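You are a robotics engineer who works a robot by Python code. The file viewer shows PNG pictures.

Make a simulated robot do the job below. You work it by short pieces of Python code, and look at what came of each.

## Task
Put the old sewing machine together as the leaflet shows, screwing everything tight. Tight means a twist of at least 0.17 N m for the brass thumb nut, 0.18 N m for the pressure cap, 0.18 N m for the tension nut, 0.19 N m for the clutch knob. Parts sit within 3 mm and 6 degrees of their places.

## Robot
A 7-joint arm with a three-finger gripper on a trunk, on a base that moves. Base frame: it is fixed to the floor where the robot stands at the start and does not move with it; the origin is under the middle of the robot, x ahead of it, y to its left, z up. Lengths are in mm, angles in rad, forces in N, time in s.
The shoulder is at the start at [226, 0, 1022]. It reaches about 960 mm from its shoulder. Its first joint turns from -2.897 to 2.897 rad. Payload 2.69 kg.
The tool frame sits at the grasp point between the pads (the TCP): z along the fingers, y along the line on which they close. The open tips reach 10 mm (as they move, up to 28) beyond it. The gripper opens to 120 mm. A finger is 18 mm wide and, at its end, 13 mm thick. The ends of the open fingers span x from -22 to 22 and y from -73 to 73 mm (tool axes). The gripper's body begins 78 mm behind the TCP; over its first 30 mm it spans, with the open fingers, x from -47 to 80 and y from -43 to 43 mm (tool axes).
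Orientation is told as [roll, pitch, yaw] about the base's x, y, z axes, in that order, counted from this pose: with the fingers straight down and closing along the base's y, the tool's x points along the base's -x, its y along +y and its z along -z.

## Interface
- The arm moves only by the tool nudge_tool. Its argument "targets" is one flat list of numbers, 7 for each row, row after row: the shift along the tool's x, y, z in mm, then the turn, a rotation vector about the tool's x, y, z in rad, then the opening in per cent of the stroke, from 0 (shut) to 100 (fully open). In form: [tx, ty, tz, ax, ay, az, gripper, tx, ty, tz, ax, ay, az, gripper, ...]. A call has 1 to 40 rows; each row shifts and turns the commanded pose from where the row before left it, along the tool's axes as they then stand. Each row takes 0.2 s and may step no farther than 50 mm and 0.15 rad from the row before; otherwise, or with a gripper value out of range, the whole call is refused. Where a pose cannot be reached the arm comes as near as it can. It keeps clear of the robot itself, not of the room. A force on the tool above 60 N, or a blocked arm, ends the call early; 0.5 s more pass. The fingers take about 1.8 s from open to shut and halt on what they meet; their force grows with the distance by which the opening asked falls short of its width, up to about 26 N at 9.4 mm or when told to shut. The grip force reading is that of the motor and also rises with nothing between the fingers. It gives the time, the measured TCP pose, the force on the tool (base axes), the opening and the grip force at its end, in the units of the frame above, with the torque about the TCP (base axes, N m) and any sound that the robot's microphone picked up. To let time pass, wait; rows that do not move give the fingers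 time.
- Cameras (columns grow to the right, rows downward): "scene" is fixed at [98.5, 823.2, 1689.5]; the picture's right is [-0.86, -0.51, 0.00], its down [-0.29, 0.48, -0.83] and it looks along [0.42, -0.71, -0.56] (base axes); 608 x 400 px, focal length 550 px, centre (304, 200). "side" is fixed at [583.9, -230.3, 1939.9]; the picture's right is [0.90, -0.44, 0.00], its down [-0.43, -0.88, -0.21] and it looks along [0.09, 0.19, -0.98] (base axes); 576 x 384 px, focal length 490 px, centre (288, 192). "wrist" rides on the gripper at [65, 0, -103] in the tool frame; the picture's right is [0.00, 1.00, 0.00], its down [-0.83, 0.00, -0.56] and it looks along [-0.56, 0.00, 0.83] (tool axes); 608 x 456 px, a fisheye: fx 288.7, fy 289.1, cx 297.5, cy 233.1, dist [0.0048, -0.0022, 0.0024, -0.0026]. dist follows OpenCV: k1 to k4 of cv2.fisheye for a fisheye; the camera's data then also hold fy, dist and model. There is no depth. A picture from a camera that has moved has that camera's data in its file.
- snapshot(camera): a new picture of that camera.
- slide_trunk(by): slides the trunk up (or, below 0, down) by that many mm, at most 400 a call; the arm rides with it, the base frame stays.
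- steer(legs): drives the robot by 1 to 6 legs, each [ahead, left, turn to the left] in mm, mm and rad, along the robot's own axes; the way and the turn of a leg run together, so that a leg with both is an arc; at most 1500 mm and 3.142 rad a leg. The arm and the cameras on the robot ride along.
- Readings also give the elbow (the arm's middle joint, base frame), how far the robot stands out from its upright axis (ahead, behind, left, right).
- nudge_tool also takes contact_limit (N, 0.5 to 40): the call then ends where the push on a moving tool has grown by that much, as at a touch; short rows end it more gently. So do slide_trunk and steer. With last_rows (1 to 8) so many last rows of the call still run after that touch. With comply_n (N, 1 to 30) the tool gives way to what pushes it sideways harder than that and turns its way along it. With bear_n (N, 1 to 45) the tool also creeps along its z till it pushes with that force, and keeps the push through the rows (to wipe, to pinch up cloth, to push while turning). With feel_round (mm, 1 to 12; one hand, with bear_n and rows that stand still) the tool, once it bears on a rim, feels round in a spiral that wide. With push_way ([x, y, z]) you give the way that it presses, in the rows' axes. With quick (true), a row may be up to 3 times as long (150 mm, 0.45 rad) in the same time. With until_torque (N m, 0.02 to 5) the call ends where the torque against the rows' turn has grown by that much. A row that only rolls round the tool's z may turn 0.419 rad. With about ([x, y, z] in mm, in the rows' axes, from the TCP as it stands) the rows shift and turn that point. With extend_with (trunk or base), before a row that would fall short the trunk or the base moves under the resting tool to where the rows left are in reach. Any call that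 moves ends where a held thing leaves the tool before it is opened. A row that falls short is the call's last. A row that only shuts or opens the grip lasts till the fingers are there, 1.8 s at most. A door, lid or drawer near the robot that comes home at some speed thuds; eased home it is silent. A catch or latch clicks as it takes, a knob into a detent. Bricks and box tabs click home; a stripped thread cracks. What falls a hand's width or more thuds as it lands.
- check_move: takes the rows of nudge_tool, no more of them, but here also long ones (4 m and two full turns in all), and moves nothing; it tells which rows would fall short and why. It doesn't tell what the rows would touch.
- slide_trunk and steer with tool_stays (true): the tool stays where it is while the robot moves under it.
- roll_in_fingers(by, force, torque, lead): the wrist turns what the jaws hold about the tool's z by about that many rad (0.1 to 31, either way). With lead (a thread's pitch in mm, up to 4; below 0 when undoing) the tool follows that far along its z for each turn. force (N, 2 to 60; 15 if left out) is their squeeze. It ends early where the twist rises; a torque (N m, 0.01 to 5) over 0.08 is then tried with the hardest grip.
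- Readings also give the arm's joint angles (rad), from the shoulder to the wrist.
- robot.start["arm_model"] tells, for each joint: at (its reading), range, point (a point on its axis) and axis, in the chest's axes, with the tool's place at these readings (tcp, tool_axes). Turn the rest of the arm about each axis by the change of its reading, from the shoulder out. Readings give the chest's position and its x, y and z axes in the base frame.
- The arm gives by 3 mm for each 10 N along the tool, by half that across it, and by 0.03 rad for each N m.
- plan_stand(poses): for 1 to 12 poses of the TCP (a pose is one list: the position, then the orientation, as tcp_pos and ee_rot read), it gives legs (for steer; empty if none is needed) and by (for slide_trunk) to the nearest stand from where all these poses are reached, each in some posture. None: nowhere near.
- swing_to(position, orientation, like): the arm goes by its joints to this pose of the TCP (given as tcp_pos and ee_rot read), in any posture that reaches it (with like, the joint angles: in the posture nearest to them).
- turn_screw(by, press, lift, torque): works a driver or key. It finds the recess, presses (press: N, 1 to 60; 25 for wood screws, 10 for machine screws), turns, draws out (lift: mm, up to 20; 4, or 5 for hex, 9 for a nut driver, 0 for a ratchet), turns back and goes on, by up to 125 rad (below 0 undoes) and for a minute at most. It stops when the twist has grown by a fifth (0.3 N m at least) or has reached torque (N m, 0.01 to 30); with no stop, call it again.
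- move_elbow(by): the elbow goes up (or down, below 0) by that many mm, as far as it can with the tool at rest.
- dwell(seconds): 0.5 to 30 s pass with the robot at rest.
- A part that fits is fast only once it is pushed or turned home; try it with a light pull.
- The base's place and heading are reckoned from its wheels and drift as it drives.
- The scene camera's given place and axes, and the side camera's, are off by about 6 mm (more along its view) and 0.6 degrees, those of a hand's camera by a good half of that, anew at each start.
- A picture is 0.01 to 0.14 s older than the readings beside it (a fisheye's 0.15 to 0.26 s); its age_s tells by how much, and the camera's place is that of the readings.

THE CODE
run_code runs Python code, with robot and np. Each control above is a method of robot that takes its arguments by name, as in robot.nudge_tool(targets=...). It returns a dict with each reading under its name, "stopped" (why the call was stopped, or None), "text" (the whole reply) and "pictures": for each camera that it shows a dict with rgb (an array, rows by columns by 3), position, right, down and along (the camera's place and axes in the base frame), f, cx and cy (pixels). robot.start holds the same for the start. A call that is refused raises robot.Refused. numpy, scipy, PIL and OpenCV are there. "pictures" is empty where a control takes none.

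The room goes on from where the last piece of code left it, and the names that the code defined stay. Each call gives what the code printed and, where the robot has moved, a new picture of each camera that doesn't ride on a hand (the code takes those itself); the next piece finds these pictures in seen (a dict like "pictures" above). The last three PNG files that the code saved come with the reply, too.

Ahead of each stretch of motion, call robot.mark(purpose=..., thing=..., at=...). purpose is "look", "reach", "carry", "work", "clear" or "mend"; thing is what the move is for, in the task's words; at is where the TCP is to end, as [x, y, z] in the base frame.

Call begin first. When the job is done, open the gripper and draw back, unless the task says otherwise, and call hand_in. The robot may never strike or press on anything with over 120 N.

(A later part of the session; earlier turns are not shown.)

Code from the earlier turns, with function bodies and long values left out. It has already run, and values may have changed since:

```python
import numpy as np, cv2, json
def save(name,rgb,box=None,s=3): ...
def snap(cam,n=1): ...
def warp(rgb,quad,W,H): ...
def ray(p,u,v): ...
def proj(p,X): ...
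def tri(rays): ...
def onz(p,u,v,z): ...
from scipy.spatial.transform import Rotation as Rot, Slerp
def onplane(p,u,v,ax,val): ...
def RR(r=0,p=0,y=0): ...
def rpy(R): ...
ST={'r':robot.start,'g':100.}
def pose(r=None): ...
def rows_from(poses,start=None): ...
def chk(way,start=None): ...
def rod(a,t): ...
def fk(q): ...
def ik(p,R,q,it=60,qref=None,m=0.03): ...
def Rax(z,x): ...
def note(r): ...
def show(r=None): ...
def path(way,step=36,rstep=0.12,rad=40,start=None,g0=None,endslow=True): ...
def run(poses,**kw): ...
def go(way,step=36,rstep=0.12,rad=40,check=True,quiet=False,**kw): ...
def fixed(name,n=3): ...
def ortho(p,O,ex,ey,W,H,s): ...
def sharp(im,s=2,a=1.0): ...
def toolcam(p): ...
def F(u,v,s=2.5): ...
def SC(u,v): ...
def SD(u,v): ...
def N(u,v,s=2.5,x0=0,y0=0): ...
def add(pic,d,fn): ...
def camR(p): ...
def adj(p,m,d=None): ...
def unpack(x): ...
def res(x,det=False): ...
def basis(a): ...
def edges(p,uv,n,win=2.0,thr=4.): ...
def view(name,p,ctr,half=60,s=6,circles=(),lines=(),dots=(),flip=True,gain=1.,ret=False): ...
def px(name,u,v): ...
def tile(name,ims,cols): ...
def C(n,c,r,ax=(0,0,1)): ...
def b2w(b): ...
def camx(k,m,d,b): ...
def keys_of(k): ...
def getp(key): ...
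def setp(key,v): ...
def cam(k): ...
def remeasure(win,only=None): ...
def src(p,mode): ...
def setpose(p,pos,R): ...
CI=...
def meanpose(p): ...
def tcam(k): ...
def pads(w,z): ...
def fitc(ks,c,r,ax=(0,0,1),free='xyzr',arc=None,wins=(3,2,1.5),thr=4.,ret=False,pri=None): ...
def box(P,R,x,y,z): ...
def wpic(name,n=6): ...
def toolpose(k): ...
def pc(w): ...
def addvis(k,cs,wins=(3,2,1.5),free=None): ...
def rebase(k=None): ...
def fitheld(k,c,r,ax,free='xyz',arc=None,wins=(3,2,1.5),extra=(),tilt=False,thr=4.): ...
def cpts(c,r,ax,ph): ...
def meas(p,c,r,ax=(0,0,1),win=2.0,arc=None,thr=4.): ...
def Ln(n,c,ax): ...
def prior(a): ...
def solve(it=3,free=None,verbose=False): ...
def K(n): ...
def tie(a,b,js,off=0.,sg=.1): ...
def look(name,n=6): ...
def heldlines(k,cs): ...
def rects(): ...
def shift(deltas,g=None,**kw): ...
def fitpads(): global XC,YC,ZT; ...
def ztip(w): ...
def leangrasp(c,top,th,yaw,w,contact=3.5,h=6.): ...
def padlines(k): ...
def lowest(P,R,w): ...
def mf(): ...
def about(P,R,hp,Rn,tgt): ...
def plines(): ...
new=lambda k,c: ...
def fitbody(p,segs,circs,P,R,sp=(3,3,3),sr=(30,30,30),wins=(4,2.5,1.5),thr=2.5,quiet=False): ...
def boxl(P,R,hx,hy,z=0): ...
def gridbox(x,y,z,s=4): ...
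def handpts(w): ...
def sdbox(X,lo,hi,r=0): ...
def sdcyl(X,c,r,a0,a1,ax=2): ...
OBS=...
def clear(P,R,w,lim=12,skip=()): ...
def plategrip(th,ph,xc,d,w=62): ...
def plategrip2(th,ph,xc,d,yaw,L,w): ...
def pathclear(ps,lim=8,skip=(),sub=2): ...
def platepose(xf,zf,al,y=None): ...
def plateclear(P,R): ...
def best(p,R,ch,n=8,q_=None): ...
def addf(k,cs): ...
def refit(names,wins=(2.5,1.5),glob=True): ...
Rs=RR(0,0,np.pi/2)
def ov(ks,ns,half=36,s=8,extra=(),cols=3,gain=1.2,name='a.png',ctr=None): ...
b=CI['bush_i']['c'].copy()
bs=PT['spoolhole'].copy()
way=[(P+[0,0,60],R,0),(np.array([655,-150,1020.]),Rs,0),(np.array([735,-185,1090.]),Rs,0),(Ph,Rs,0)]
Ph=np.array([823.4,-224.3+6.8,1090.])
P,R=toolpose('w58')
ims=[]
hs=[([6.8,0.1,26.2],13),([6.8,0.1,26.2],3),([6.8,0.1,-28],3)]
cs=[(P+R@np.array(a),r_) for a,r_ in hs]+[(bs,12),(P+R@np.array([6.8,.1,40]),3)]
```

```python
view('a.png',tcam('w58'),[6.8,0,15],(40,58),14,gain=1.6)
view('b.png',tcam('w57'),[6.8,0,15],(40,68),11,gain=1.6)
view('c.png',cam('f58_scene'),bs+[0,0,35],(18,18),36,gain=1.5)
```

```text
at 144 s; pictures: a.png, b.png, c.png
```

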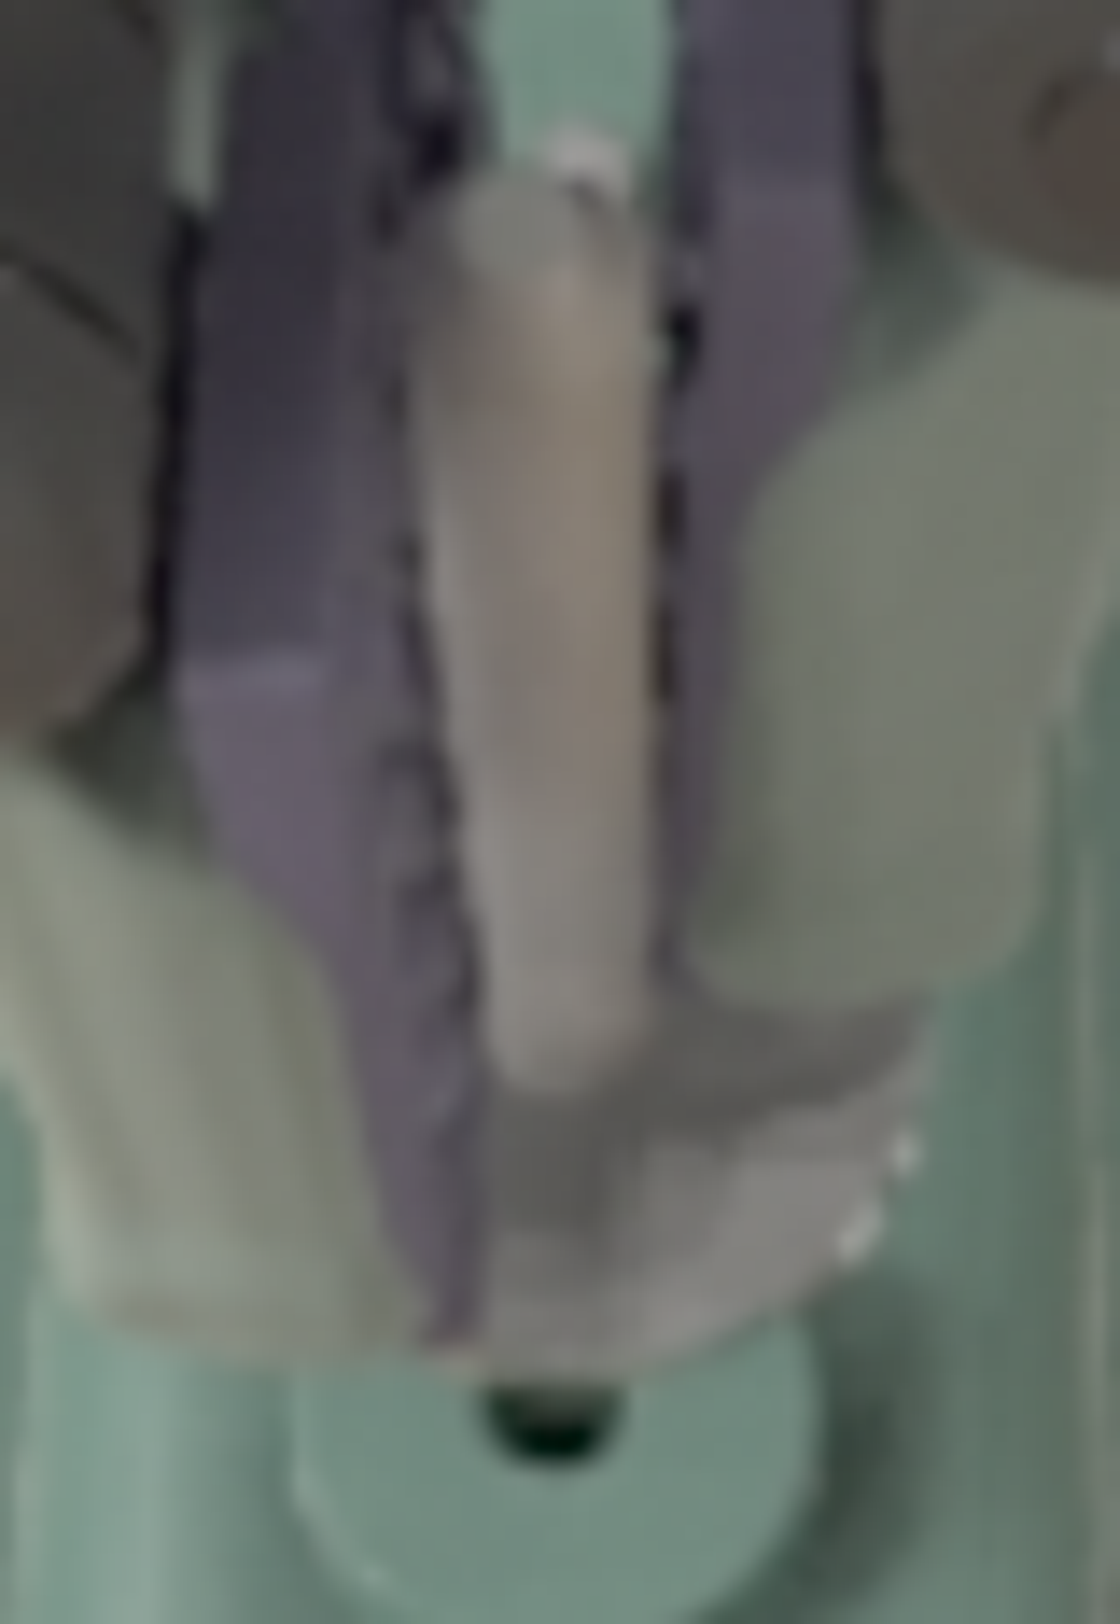

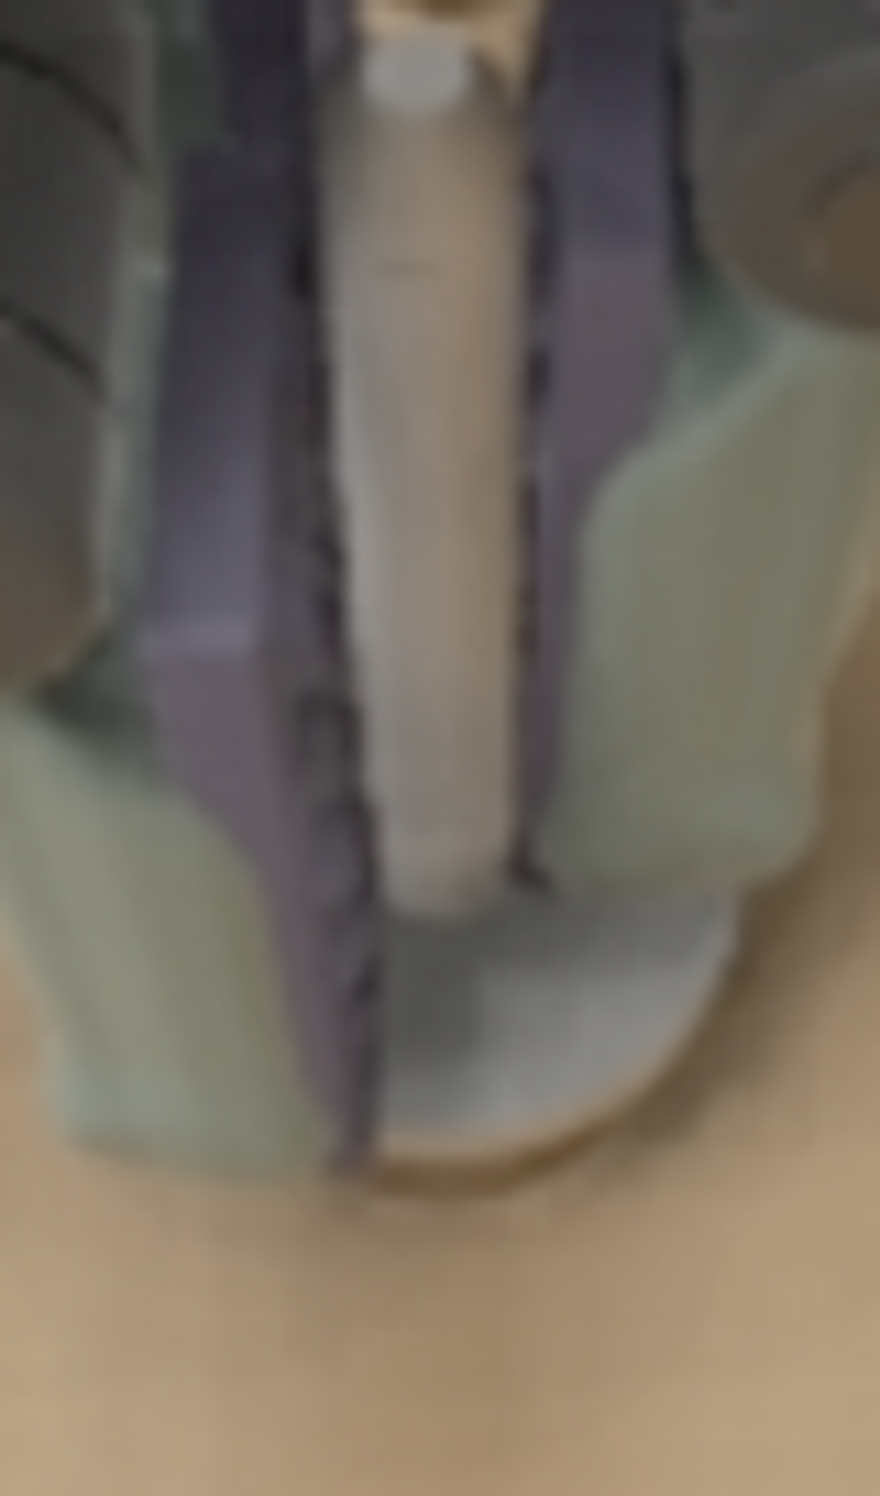

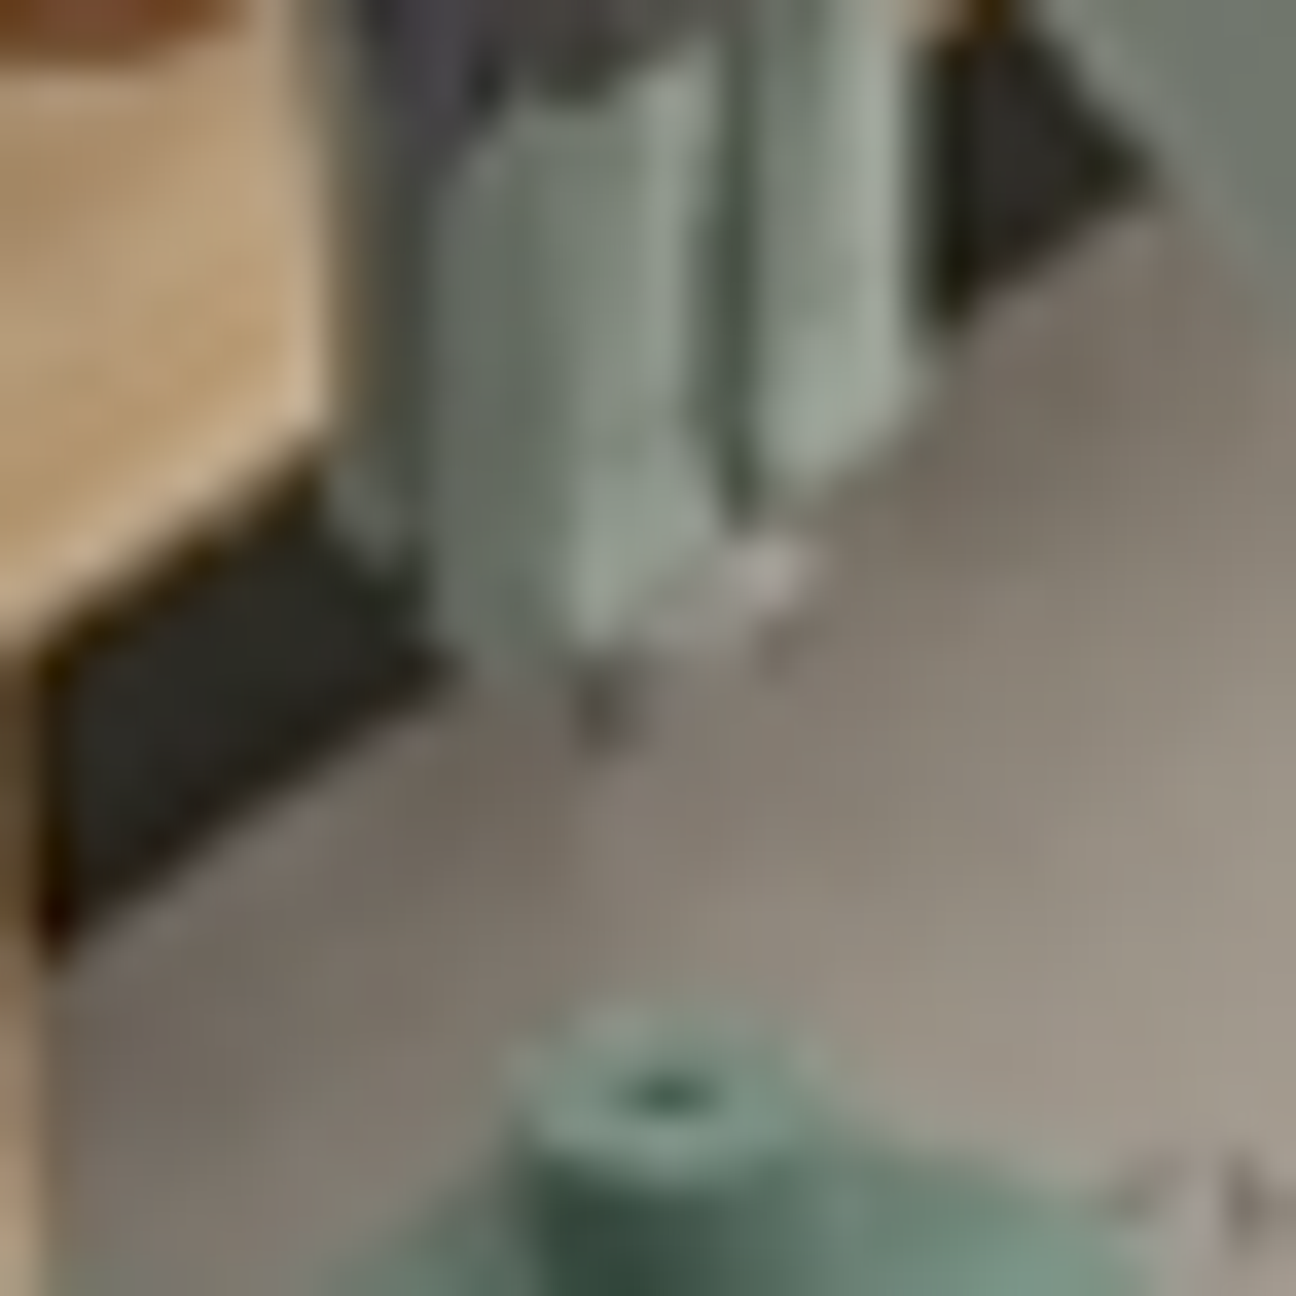

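```python
t57=tcam('w57'); t58=tcam('w58')
top57=px('b.png',418,72); top58=px('a.png',520,220); base57=px('b.png',440,918); base58=px('a.png',560,1092)
T0=onplane(t57,*top57,0,6.78); B0=onplane(t57,*base57,2,26.2); print('57 top',T0,'base edge',B0)
Lr=26.2-T0[2]; rb=B0[0]-6.78
def pinpose(d):
    z=26.2+d; tl=0
    for _ in range(5):
        e=onplane(t58,*base58,2,z+rb*np.sin(tl)); c=e-rb*np.array([np.cos(tl),0,np.sin(tl)]); c[1]=0.1
        t=onplane(t58,*top58,2,z-Lr*np.cos(tl)); tl=np.arcsin((t[0]-c[0])/Lr)
    return c,tl,t
def rim(p,c,tl):
    ax=np.array([-np.sin(tl),0,np.cos(tl)]); u=np.array([np.cos(tl),0,np.sin(tl)]); out=[]
    for a in np.radians(np.arange(-85,6,3.)):
        pts=[c+ax*h+13.05*(np.cos(a)*u+np.sin(a)*np.array([0,1,0])) for h in (0,3.5)]
        tg=-np.sin(a)*u+np.cos(a)*np.array([0,1,0]); uv=proj(p,np.array(pts)); t2=proj(p,pts[0]+tg*.01)-uv[0]; t2/=np.linalg.norm(t2); n=np.array([t2[1],-t2[0]])
        if n@(uv[0]-proj(p,c))<0: n=-n
        out.append((uv[np.argmax(uv@n)],n))
    uv=np.array([o[0] for o in out]); n=np.array([o[1] for o in out]); e,ok,g=edges(p,uv,n,2.5,3); return np.where(ok,((e-uv)*n).sum(1),np.nan)
np.set_printoptions(linewidth=220)
print('57',np.round(rim(t57,np.array([6.78,.1,26.2]),0),1))
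for d in (0,2,4,6,8):
    c,tl,t=pinpose(d); print(d,c,round(tl,3),t,'tip',c+15*np.array([-np.sin(tl),0,np.cos(tl)])); print('   ',np.round(rim(t58,c,tl),1))
addf('w58',[('boss_o',(0,80)),('boss_i',(0,70))]); addf('f41_side',['boss_o','boss_i']); addf('f41_scene',['boss_i'])
tie('boss_o','boss_i',[0,1,2],0,.05); tie('boss_o','st1',[0],0,.15)
refit(['boss_o','boss_i'])
P,R=toolpose('w58'); print(P,rpy(R)*1000,R.T@(CI['boss_i']['c']-P))
```

```text
57 top [  6.78  -0.01 -29.02] base edge [ 9.57  0.08 26.2 ]
57 [ 0.4  0.2  0.5  0.1 -0.2 -0.3 -0.4 -0.4 -0.5 -0.5 -0.5 -0.5 -0.4 -0.3 -0.3 -0.5 -0.6 -0.6 -0.7 -0.7 -0.7 -0.6 -0.8 -0.9 -0.6 -0.7 -0.8 -0.8 -0.8 -0.8 -0.8]
0 [ 9.03  0.1  26.2 ] 0.09 [ 13.99   0.1  -28.79] tip [ 7.69  0.1  41.14]
    [-2.2  nan  0.  -0.4  0.  -0.   0.  -1.4 -0.6 -0.3 -0.3 -0.4 -0.9 -1.5 -1.5 -1.8 -2.5  nan  nan  nan  nan  nan  nan  nan -0.8 -1.7 -1.6 -1.8 -1.9 -1.8 -1.6]
2 [ 8.23  0.1  28.2 ] 0.08 [ 12.65   0.17 -26.84] tip [ 7.03  0.1  43.15]
    [-2.   nan  0.3  0.2  0.3  0.2 -1.6 -1.1 -0.3 -0.1 -0.1 -0.1 -0.6 -1.3 -1.3 -1.6 -2.3 -2.4 -2.4 -2.5 -2.4 -2.4 -2.4 -2.4 -0.5 -1.4 -1.3 -1.4 -1.6 -1.4 -1.2]
4 [ 7.43  0.1  30.2 ] 0.07 [ 11.31   0.25 -24.88] tip [ 6.38  0.1  45.16]
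    [-1.7 -2.3  0.6  0.5  0.6  0.5 -1.3 -0.8 -0.   0.2  0.2  0.1 -0.5 -1.  -1.  -1.3 -2.1 -2.1 -2.2 -2.3 -2.3 -2.3 -2.2 -2.2 -0.2 -1.1 -1.  -1.1 -1.2 -1.2 -0.9]
6 [ 6.63  0.1  32.2 ] 0.061 [  9.97   0.32 -22.91] tip [ 5.72  0.1  47.17]
    [-1.4 -2.1  nan  0.8 -1.1  0.8 -1.1 -0.5  0.3  0.5  0.4  0.4 -0.3 -0.8 -0.7 -1.  -1.8 -1.9 -1.9 -2.  -2.1 -2.  -1.9 -1.9  0.  -0.9 -0.7 -0.8 -0.9 -0.9 -0.6]
8 [ 5.83  0.1  34.2 ] 0.051 [  8.62   0.4  -20.94] tip [ 5.07  0.1  49.18]
    [-1.1 -1.7  nan -1.  -0.8  1.  -0.8 -0.2  0.5  0.7  0.7  0.6 -0.  -0.5 -0.5 -0.8 -1.5 -1.6 -1.7 -1.7 -1.8 -1.7 -1.7 -1.6  0.3 -0.6 -0.4 -0.5 -0.6 -0.6 -0.3]
[('w19', 'bob_b', 12, 0.6), ('w22', 'Lleft', 26, 0.92), ('w34', 'Nf', 36, 1.17), ('w51', 'st1', 12, 0.47), ('w53', 'bush_o', 10, 0.48), ('w27', 'bedc', 2, 1.01), ('w31', 'recfl', 2, 1.29)]
boss_o [ 823.04 -223.65 1018.15] 11.88 [0.3  0.35 0.81 0.09]
boss_i [ 823.06 -223.65 1018.15] 3.05 [0.3  0.35 0.81 0.09]
[ 824.21 -215.29 1091.86] [  -0.25    4.78 1577.41] [ 7.99  1.23 73.75]
at 144 s; pictures: none, as the robot has not moved
```

```python
tl=0.075; tip=np.array([6.7,0.1,44.2]); bs=CI['boss_i']['c'].copy()
Rp=Rs@Rot.from_rotvec([0,tl,0]).as_matrix(); Pt=bs+[0,0,5]-Rp@tip; print(Pt)
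rebase('w58')
r=go([(Pt,Rp,0)],step=14,rstep=.05)
look('w59'); print(mf()); fixed('f59')
addvis('w59',['felt','disc1','disc2','spool_o','hub_o','hub_h',('boss_o',(0,40))])
P,R=toolpose('w59'); print(P-Pt,Rot.from_matrix(R@Rp.T).as_rotvec()*1000,'tip-boss',P+R@tip-bs)
c,tl_,t=pinpose(3); ax=np.array([-np.sin(tl_),0,np.cos(tl_)])
hs=[(c,13.05,ax),(c,3,ax),(t,1.6,ax)]
tile('a.png',[view('x',tcam(k),[6.8,0,15],(40,70),8,ret=True,gain=1.5,circles=hs) for k in ('w58','w59')],2)
cs=heldlines('w59',hs[:1]+[(tip,2,ax)])+[(bs,12)]
tile('b.png',[view('x',cam('f59_scene'),bs+[0,0,15],(14,14),28,circles=c_,ret=True,gain=1.3) for c_ in ((),cs)],2)
```

```text
[ 823.16 -213.66 1066.73]
t 145.5 tcp [822.6, -214.5, 1067.0] rot [0.001, 0.076, 1.571] F [0.7, 0.3, -0.7] T [0.0, -0.01, 0.02] w 6.2 gf 24.9 stop None
   q [-0.129, 1.991, 1.475, 0.819, 1.257, 1.869, 0.798] elb [557.4, 8.3, 1171.4] chest [126.5, 0.4, 1020.2]
    ["joints allow a turn about the tool's z of: [2.094, -3.84]"]
   err [-0.56 -0.84  0.27] [-1.    1.    0.13]
[-0.14 -0.22 -0.14]
w59 d [-0.1   0.   -0.14  0.22 -0.85  0.35] [('felt', 21, 0.14), ('disc1', 20, 0.15), ('disc2', 22, 0.23), ('spool_o', 27, 0.25), ('hub_o', 30, 0.14), ('hub_h', 13, 0.27), ('boss_o', 14, 0.16)]
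[-0.56 -0.41 -0.22] [ 0.36 -0.01  0.81] tip-boss [-0.55 -0.39  4.78]
at 146 s; pictures: scene, side, a.png, b.png
```

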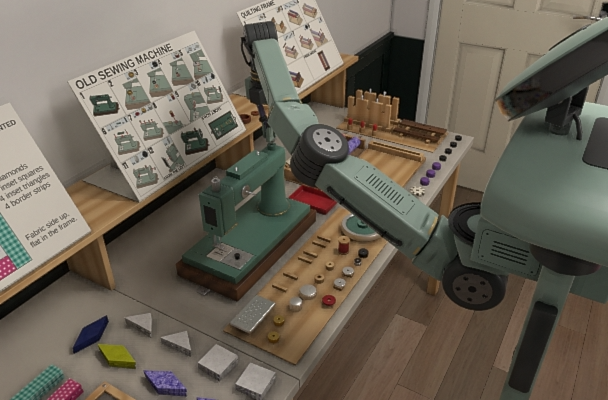

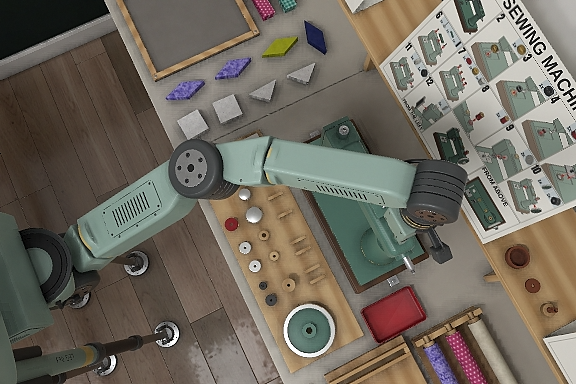

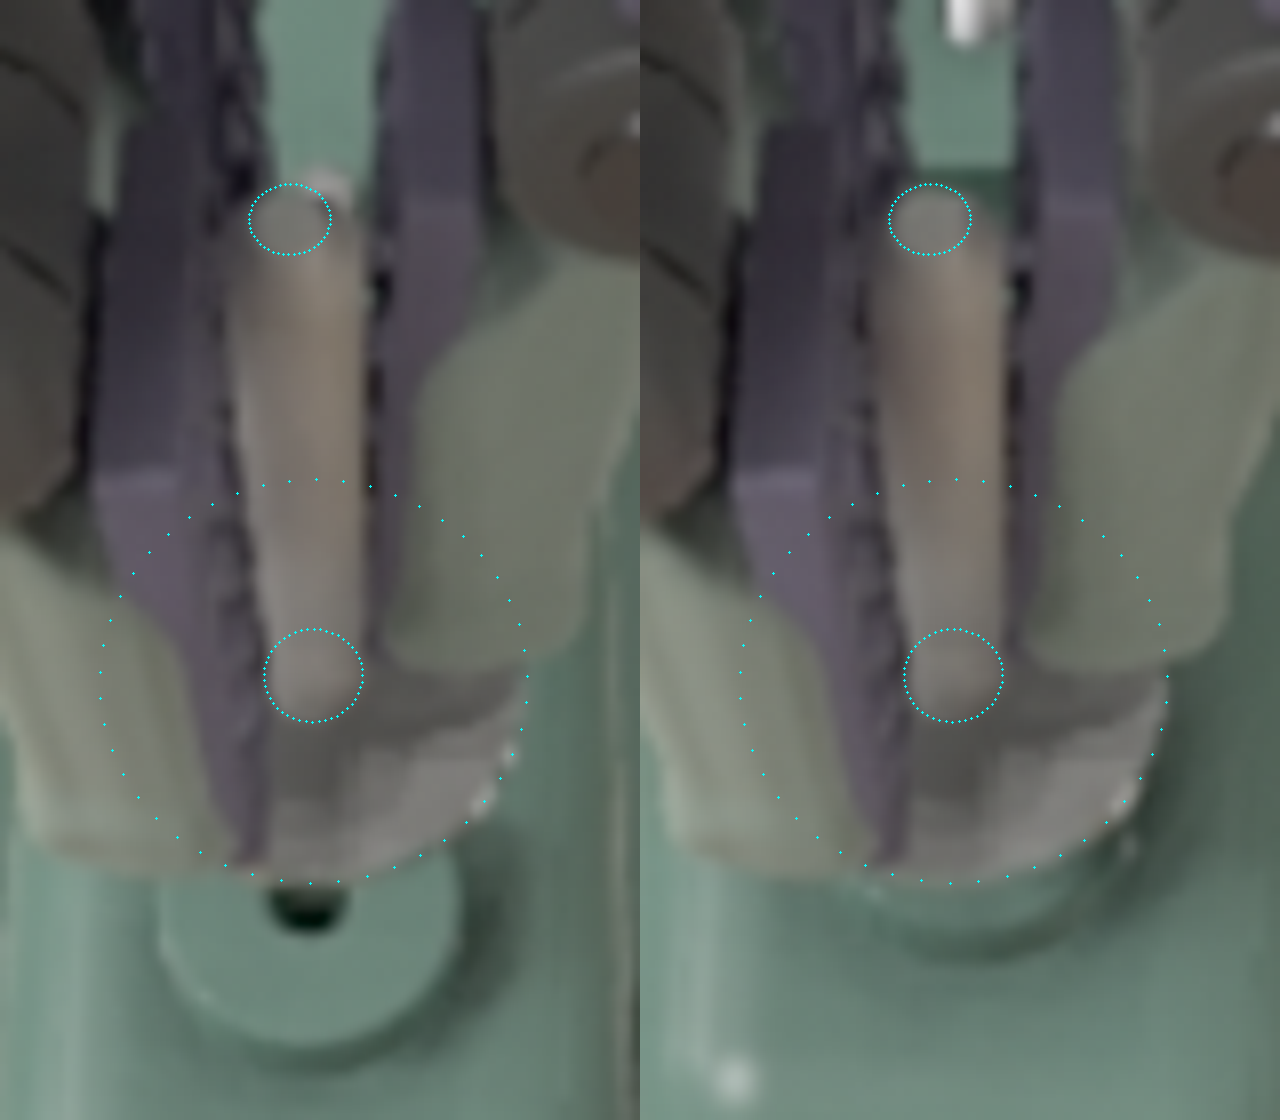

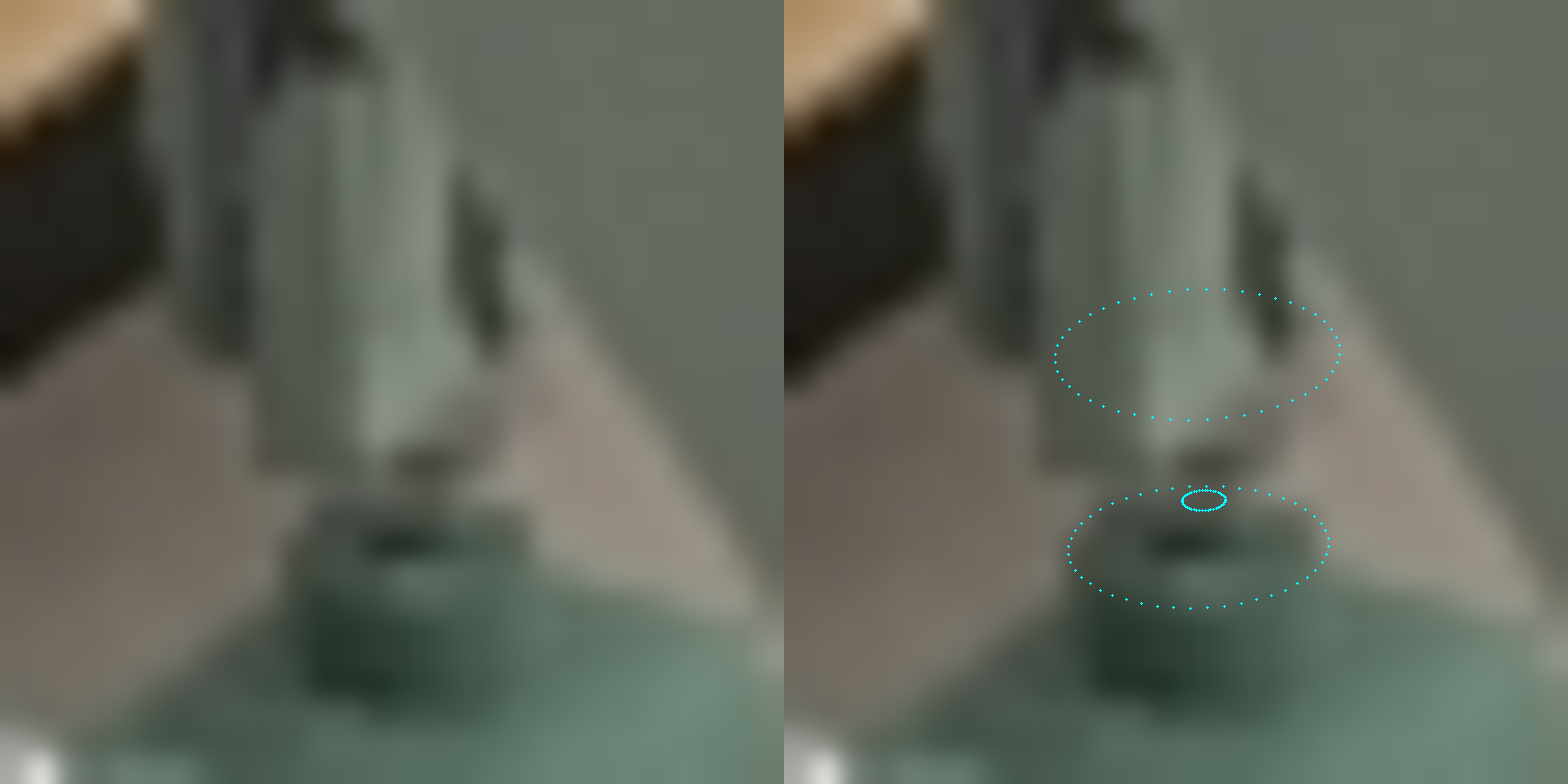

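```python
rebase('w59')
r=shift([(.4,.3,-2.5),(0,0,-3),(0,0,-3),(0,0,-3),(0,0,-3),(0,0,-2),(0,0,-1.5)],contact_limit=5)
look('w60'); print(mf())
addvis('w60',['felt','disc1','disc2','spool_o','hub_o','hub_h'])
P,R=toolpose('w60'); print(P-Pt,Rot.from_matrix(R@Rp.T).as_rotvec()*1000,'tip-boss',P+R@tip-bs)
tile('a.png',[view('x',tcam(k),[6.8,0,15],(40,70),8,ret=True,gain=1.5,circles=hs) for k in ('w59','w60')],2)
```

```text
t 147.6 tcp [823.1, -214.1, 1057.1] rot [-0.005, 0.078, 1.572] F [-0.6, 0.4, -1.4] T [0.01, 0.01, 0.03] w 6.2 gf 24.9 stop stopped in row 5: the force on the tool changed by as much as was asked; the commanded pose now lies on the row's line, as far along as the tool got
   q [-0.148, 1.981, 1.473, 0.855, 1.258, 1.848, 0.782] elb [556.0, 17.1, 1165.2] chest [126.5, 0.4, 1020.1]
    ["joints allow a turn about the tool's z of: [2.094, -3.84]", "stopped in row 5: the force on the tool changed by as much as was asked; the commanded pose now lies on the row's line, as far along as the tool got"]
[-0.4  -0.07 -1.6 ]
w60 d [ 0.04 -0.23  0.45 -0.11  0.68 -0.02] [('felt', 21, 0.15), ('disc1', 21, 0.2), ('disc2', 22, 0.23), ('spool_o', 27, 0.27), ('hub_o', 30, 0.11), ('hub_h', 14, 0.34)]
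[-0.06 -0.34 -8.99] [-2.6  -4.    1.03] tip-boss [ 0.13 -0.45 -3.96]
at 148 s; pictures: scene, side, a.png
```

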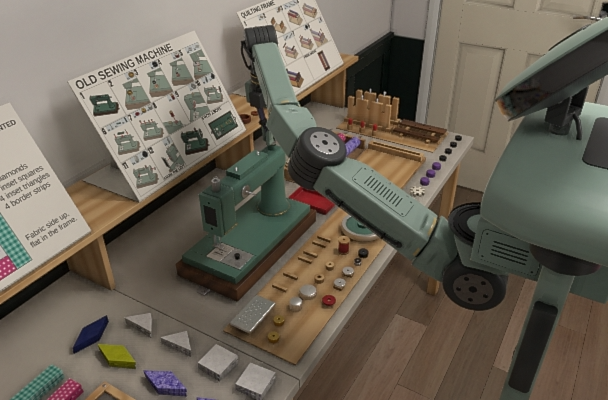

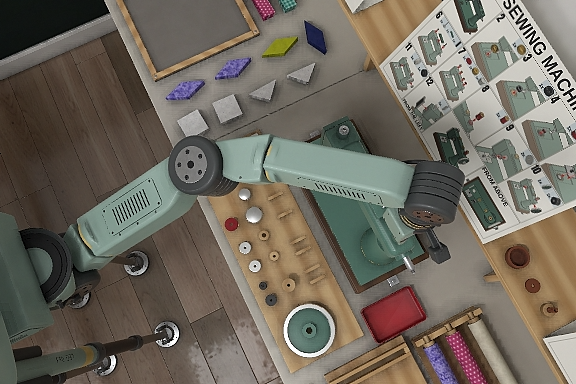

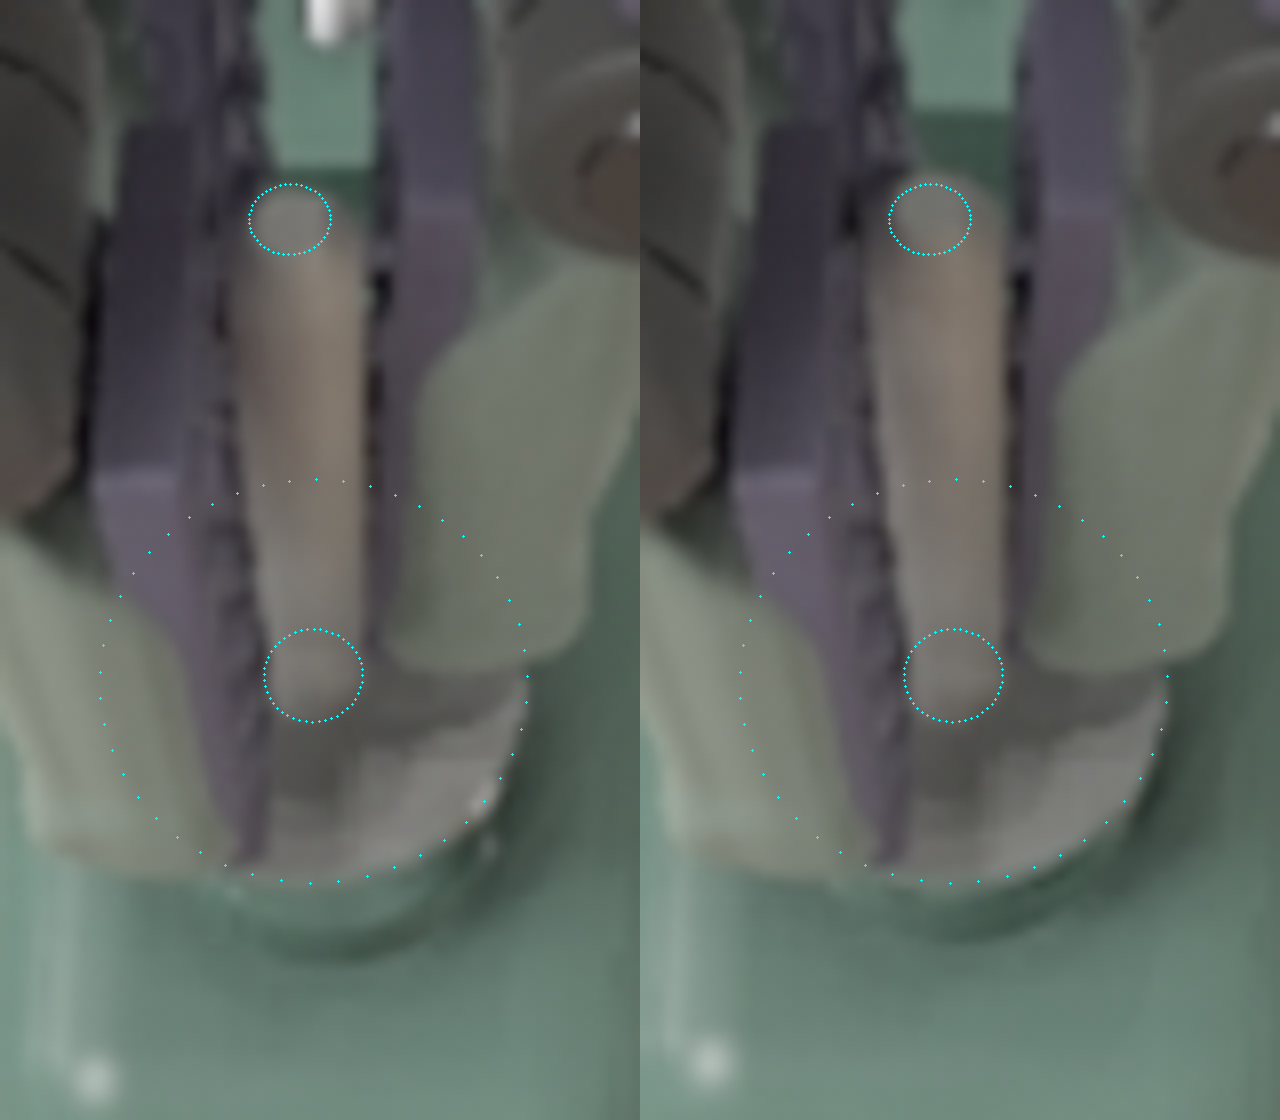

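```python
rebase('w60')
robot.mark(purpose='work',thing='spool pin',at=[823.1,-214.,1048.])
r=shift([(0,.3,-3),(0,0,-3),(0,0,-3),(0,0,-2),(0,0,-2),(0,0,-2),(0,0,-1.5),(0,0,-1.5)],contact_limit=22)
look('w61'); print(mf())
addvis('w61',['felt','disc1','disc2','spool_o','hub_o','hub_h'])
P,R=toolpose('w61'); print(P-Pt,Rot.from_matrix(R@Rp.T).as_rotvec()*1000,'tip-boss',P+R@tip-bs, 'boss in tool',R.T@(bs-P))
cb=R.T@(bs+[0,0,3.5]-P); up=R.T@np.array([0,0,1.])
tile('a.png',[view('x',tcam('w61'),[6.8,0,15],(40,70),8,ret=True,gain=1.5,circles=h) for h in (hs,[(cb,13.05,up),(cb,3,up),(cb+55.2*up,1.6,up)])],2)
```

```text
t 150.2 tcp [822.9, -214.1, 1048.7] rot [-0.015, 0.091, 1.572] F [6.9, -1.2, 16.8] T [-0.2, -0.12, 0.04] w 6.2 gf 24.7 stop None
   q [-0.178, 1.965, 1.466, 0.911, 1.258, 1.813, 0.759] elb [560.1, 25.8, 1162.6] chest [125.2, 0.3, 1018.1]
    ["joints allow a turn about the tool's z of: [2.269, -3.84]", 'heard: snap']
[ 6.25 -1.49 16.57]
w61 d [ 0.42  0.08 -0.31  0.48 -0.8   1.33] [('felt', 21, 0.25), ('disc1', 21, 0.1), ('disc2', 22, 0.16), ('spool_o', 27, 0.28), ('hub_o', 31, 0.15), ('hub_h', 14, 0.33)]
[  0.1   -0.09 -18.55] [-14.99 -14.56   3.65] tip-boss [  0.77  -0.74 -13.39] boss in tool [ 7.16  0.67 30.78]
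at 151 s; pictures: scene, side, a.png
```

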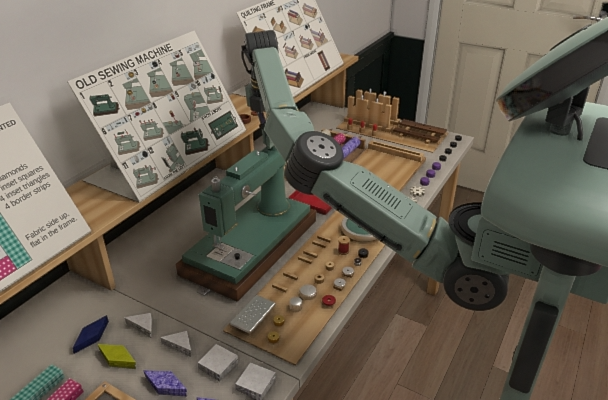

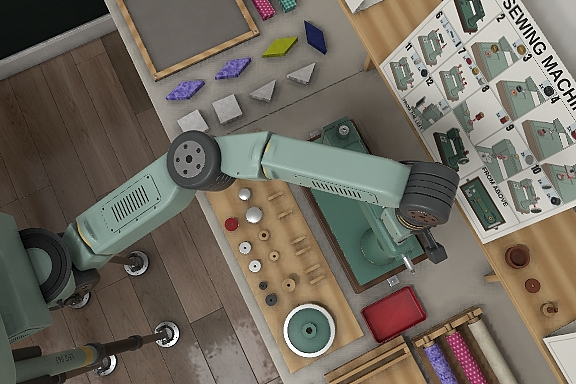

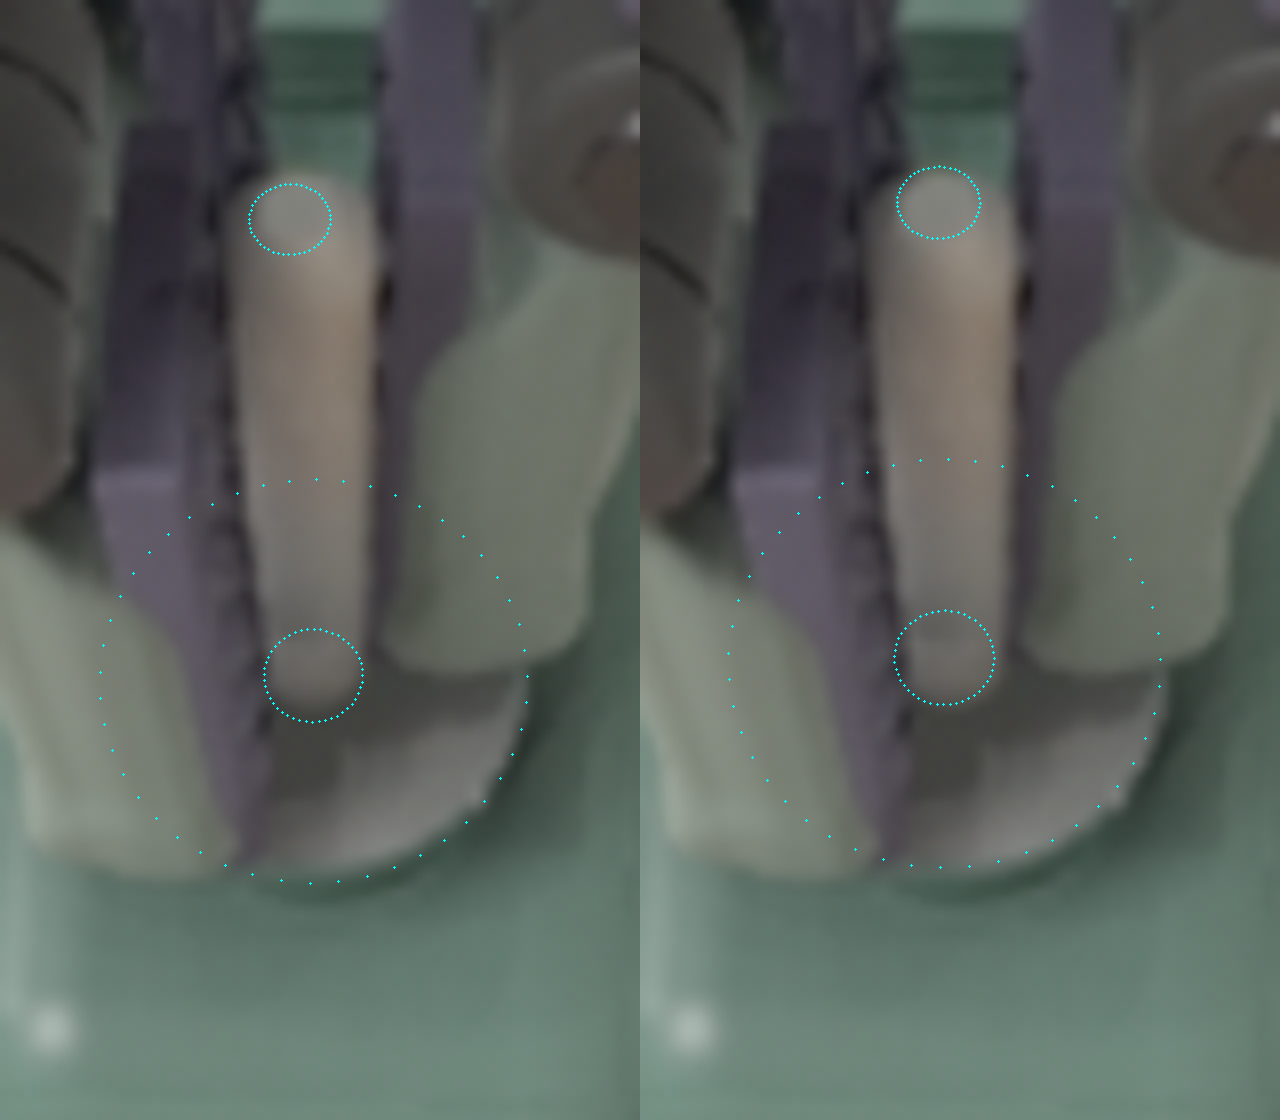

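```python
rebase('w61')
r=shift([(0,0,4),(0,0,4),(0,0,2),(0,0,1)])
look('w62'); print(mf())
addvis('w62',['felt','disc1','disc2','spool_o','hub_o','hub_h'])
P,R=toolpose('w62'); print(P-Pt,Rot.from_matrix(R@Rp.T).as_rotvec()*1000,'boss in tool',R.T@(bs-P))
```

```text
t 151.7 tcp [824.5, -214.0, 1049.3] rot [-0.001, 0.077, 1.572] F [1.6, -1.4, -5.4] T [-0.03, -0.04, -0.04] w 6.2 gf 24.7 stop None
   q [-0.159, 1.969, 1.473, 0.88, 1.258, 1.836, 0.771] elb [559.3, 16.6, 1162.6] chest [125.8, -0.2, 1019.4]
    ["joints allow a turn about the tool's z of: [2.094, -3.84]"]
[ 1.31 -2.42 -6.  ]
w62 d [-0.37 -0.14 -0.09 -1.12  0.52 -0.35] [('felt', 21, 0.2), ('disc1', 21, 0.12), ('disc2', 22, 0.14), ('spool_o', 29, 0.28), ('hub_o', 31, 0.17), ('hub_h', 14, 0.31)]
[  0.45  -0.56 -17.94] [-1.4  -1.11  2.23] boss in tool [ 7.07  0.61 31.26]
at 152 s; pictures: scene, side
```

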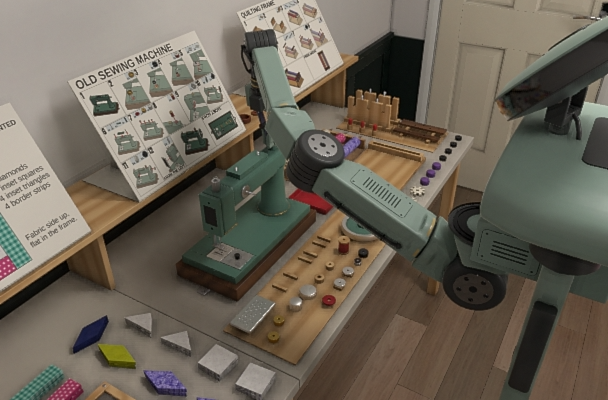

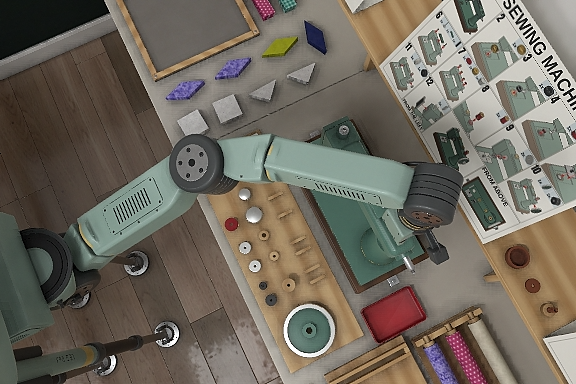

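```python
OBS['pin']=lambda X:np.minimum(np.maximum(np.hypot(X[:,0]-823.1,X[:,1]+223.7)-13,X[:,2]-1022),np.maximum(np.hypot(X[:,0]-823.1,X[:,1]+223.7)-3,X[:,2]-1077.5))
rebase('w62'); P,R=ST['cmd']
robot.mark(purpose='clear',thing='spool pin',at=[823.,-178.,1072.])
r=shift([(0,0,0,pc(24))])
ST['cmd']=(P+[-.5,1,2.5],R)
way=[(P+[-.5,8,14],Rp,pc(26)),(np.array([822.5,-178,1074.]),Rs,pc(30))]
print(pathclear(path(way,step=20,rad=12),6))
r=go(way,step=20,rad=12)
look('w63'); fixed('f63'); addvis('w63',['felt','disc1','disc2','spool_o','st2',('bush_o',(0,70))])
cs=[(bs+[0,0,3.5],13.05),(bs+[0,0,58.7],1.6),(CI['st2']['c'],2),(CI['st1']['c'],2)]
view('a.png',cam('w63'),(304,228),(304,228),3,circles=cs,gain=1.2)
view('b.png',cam('f63_scene'),bs+[0,0,25],(24,24),20,circles=cs,gain=1.2)
```

```text
t 153.8 tcp [824.5, -214.1, 1049.4] rot [-0.002, 0.075, 1.573] F [0.3, 1.0, 0.5] T [-0.01, -0.01, 0.01] w 24.1 gf 0.0 stop None
   q [-0.157, 1.967, 1.477, 0.876, 1.26, 1.836, 0.773] elb [556.4, 16.5, 1160.4] chest [125.4, 0.1, 1019.7]
    ['mean force: [-0.18, 0.09, -0.11]', "joints allow a turn about the tool's z of: [2.269, -3.84]"]
[]
t 155.0 tcp [823.3, -178.0, 1073.4] rot [-0.003, 0.0, 1.569] F [1.2, 0.6, -0.1] T [-0.04, 0.0, 0.04] w 29.2 gf 0.1 stop None
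   q [-0.173, 2.016, 1.492, 0.838, 1.278, 1.916, 0.838] elb [550.3, 20.5, 1179.6] chest [125.4, 0.2, 1019.7]
    ["joints allow a turn about the tool's z of: [2.094, -3.84]"]
   err [ 0.8  0.  -0.6] [-0.  -3.  -1.8]
w63 d [-0.76 -0.5  -0.01  0.8   0.36  0.27] [('felt', 21, 0.14), ('disc1', 21, 0.17), ('disc2', 22, 0.19), ('spool_o', 26, 0.17), ('st2', 9, 0.1), ('bush_o', 9, 0.11)]
at 156 s; pictures: scene, side, a.png, b.png
```

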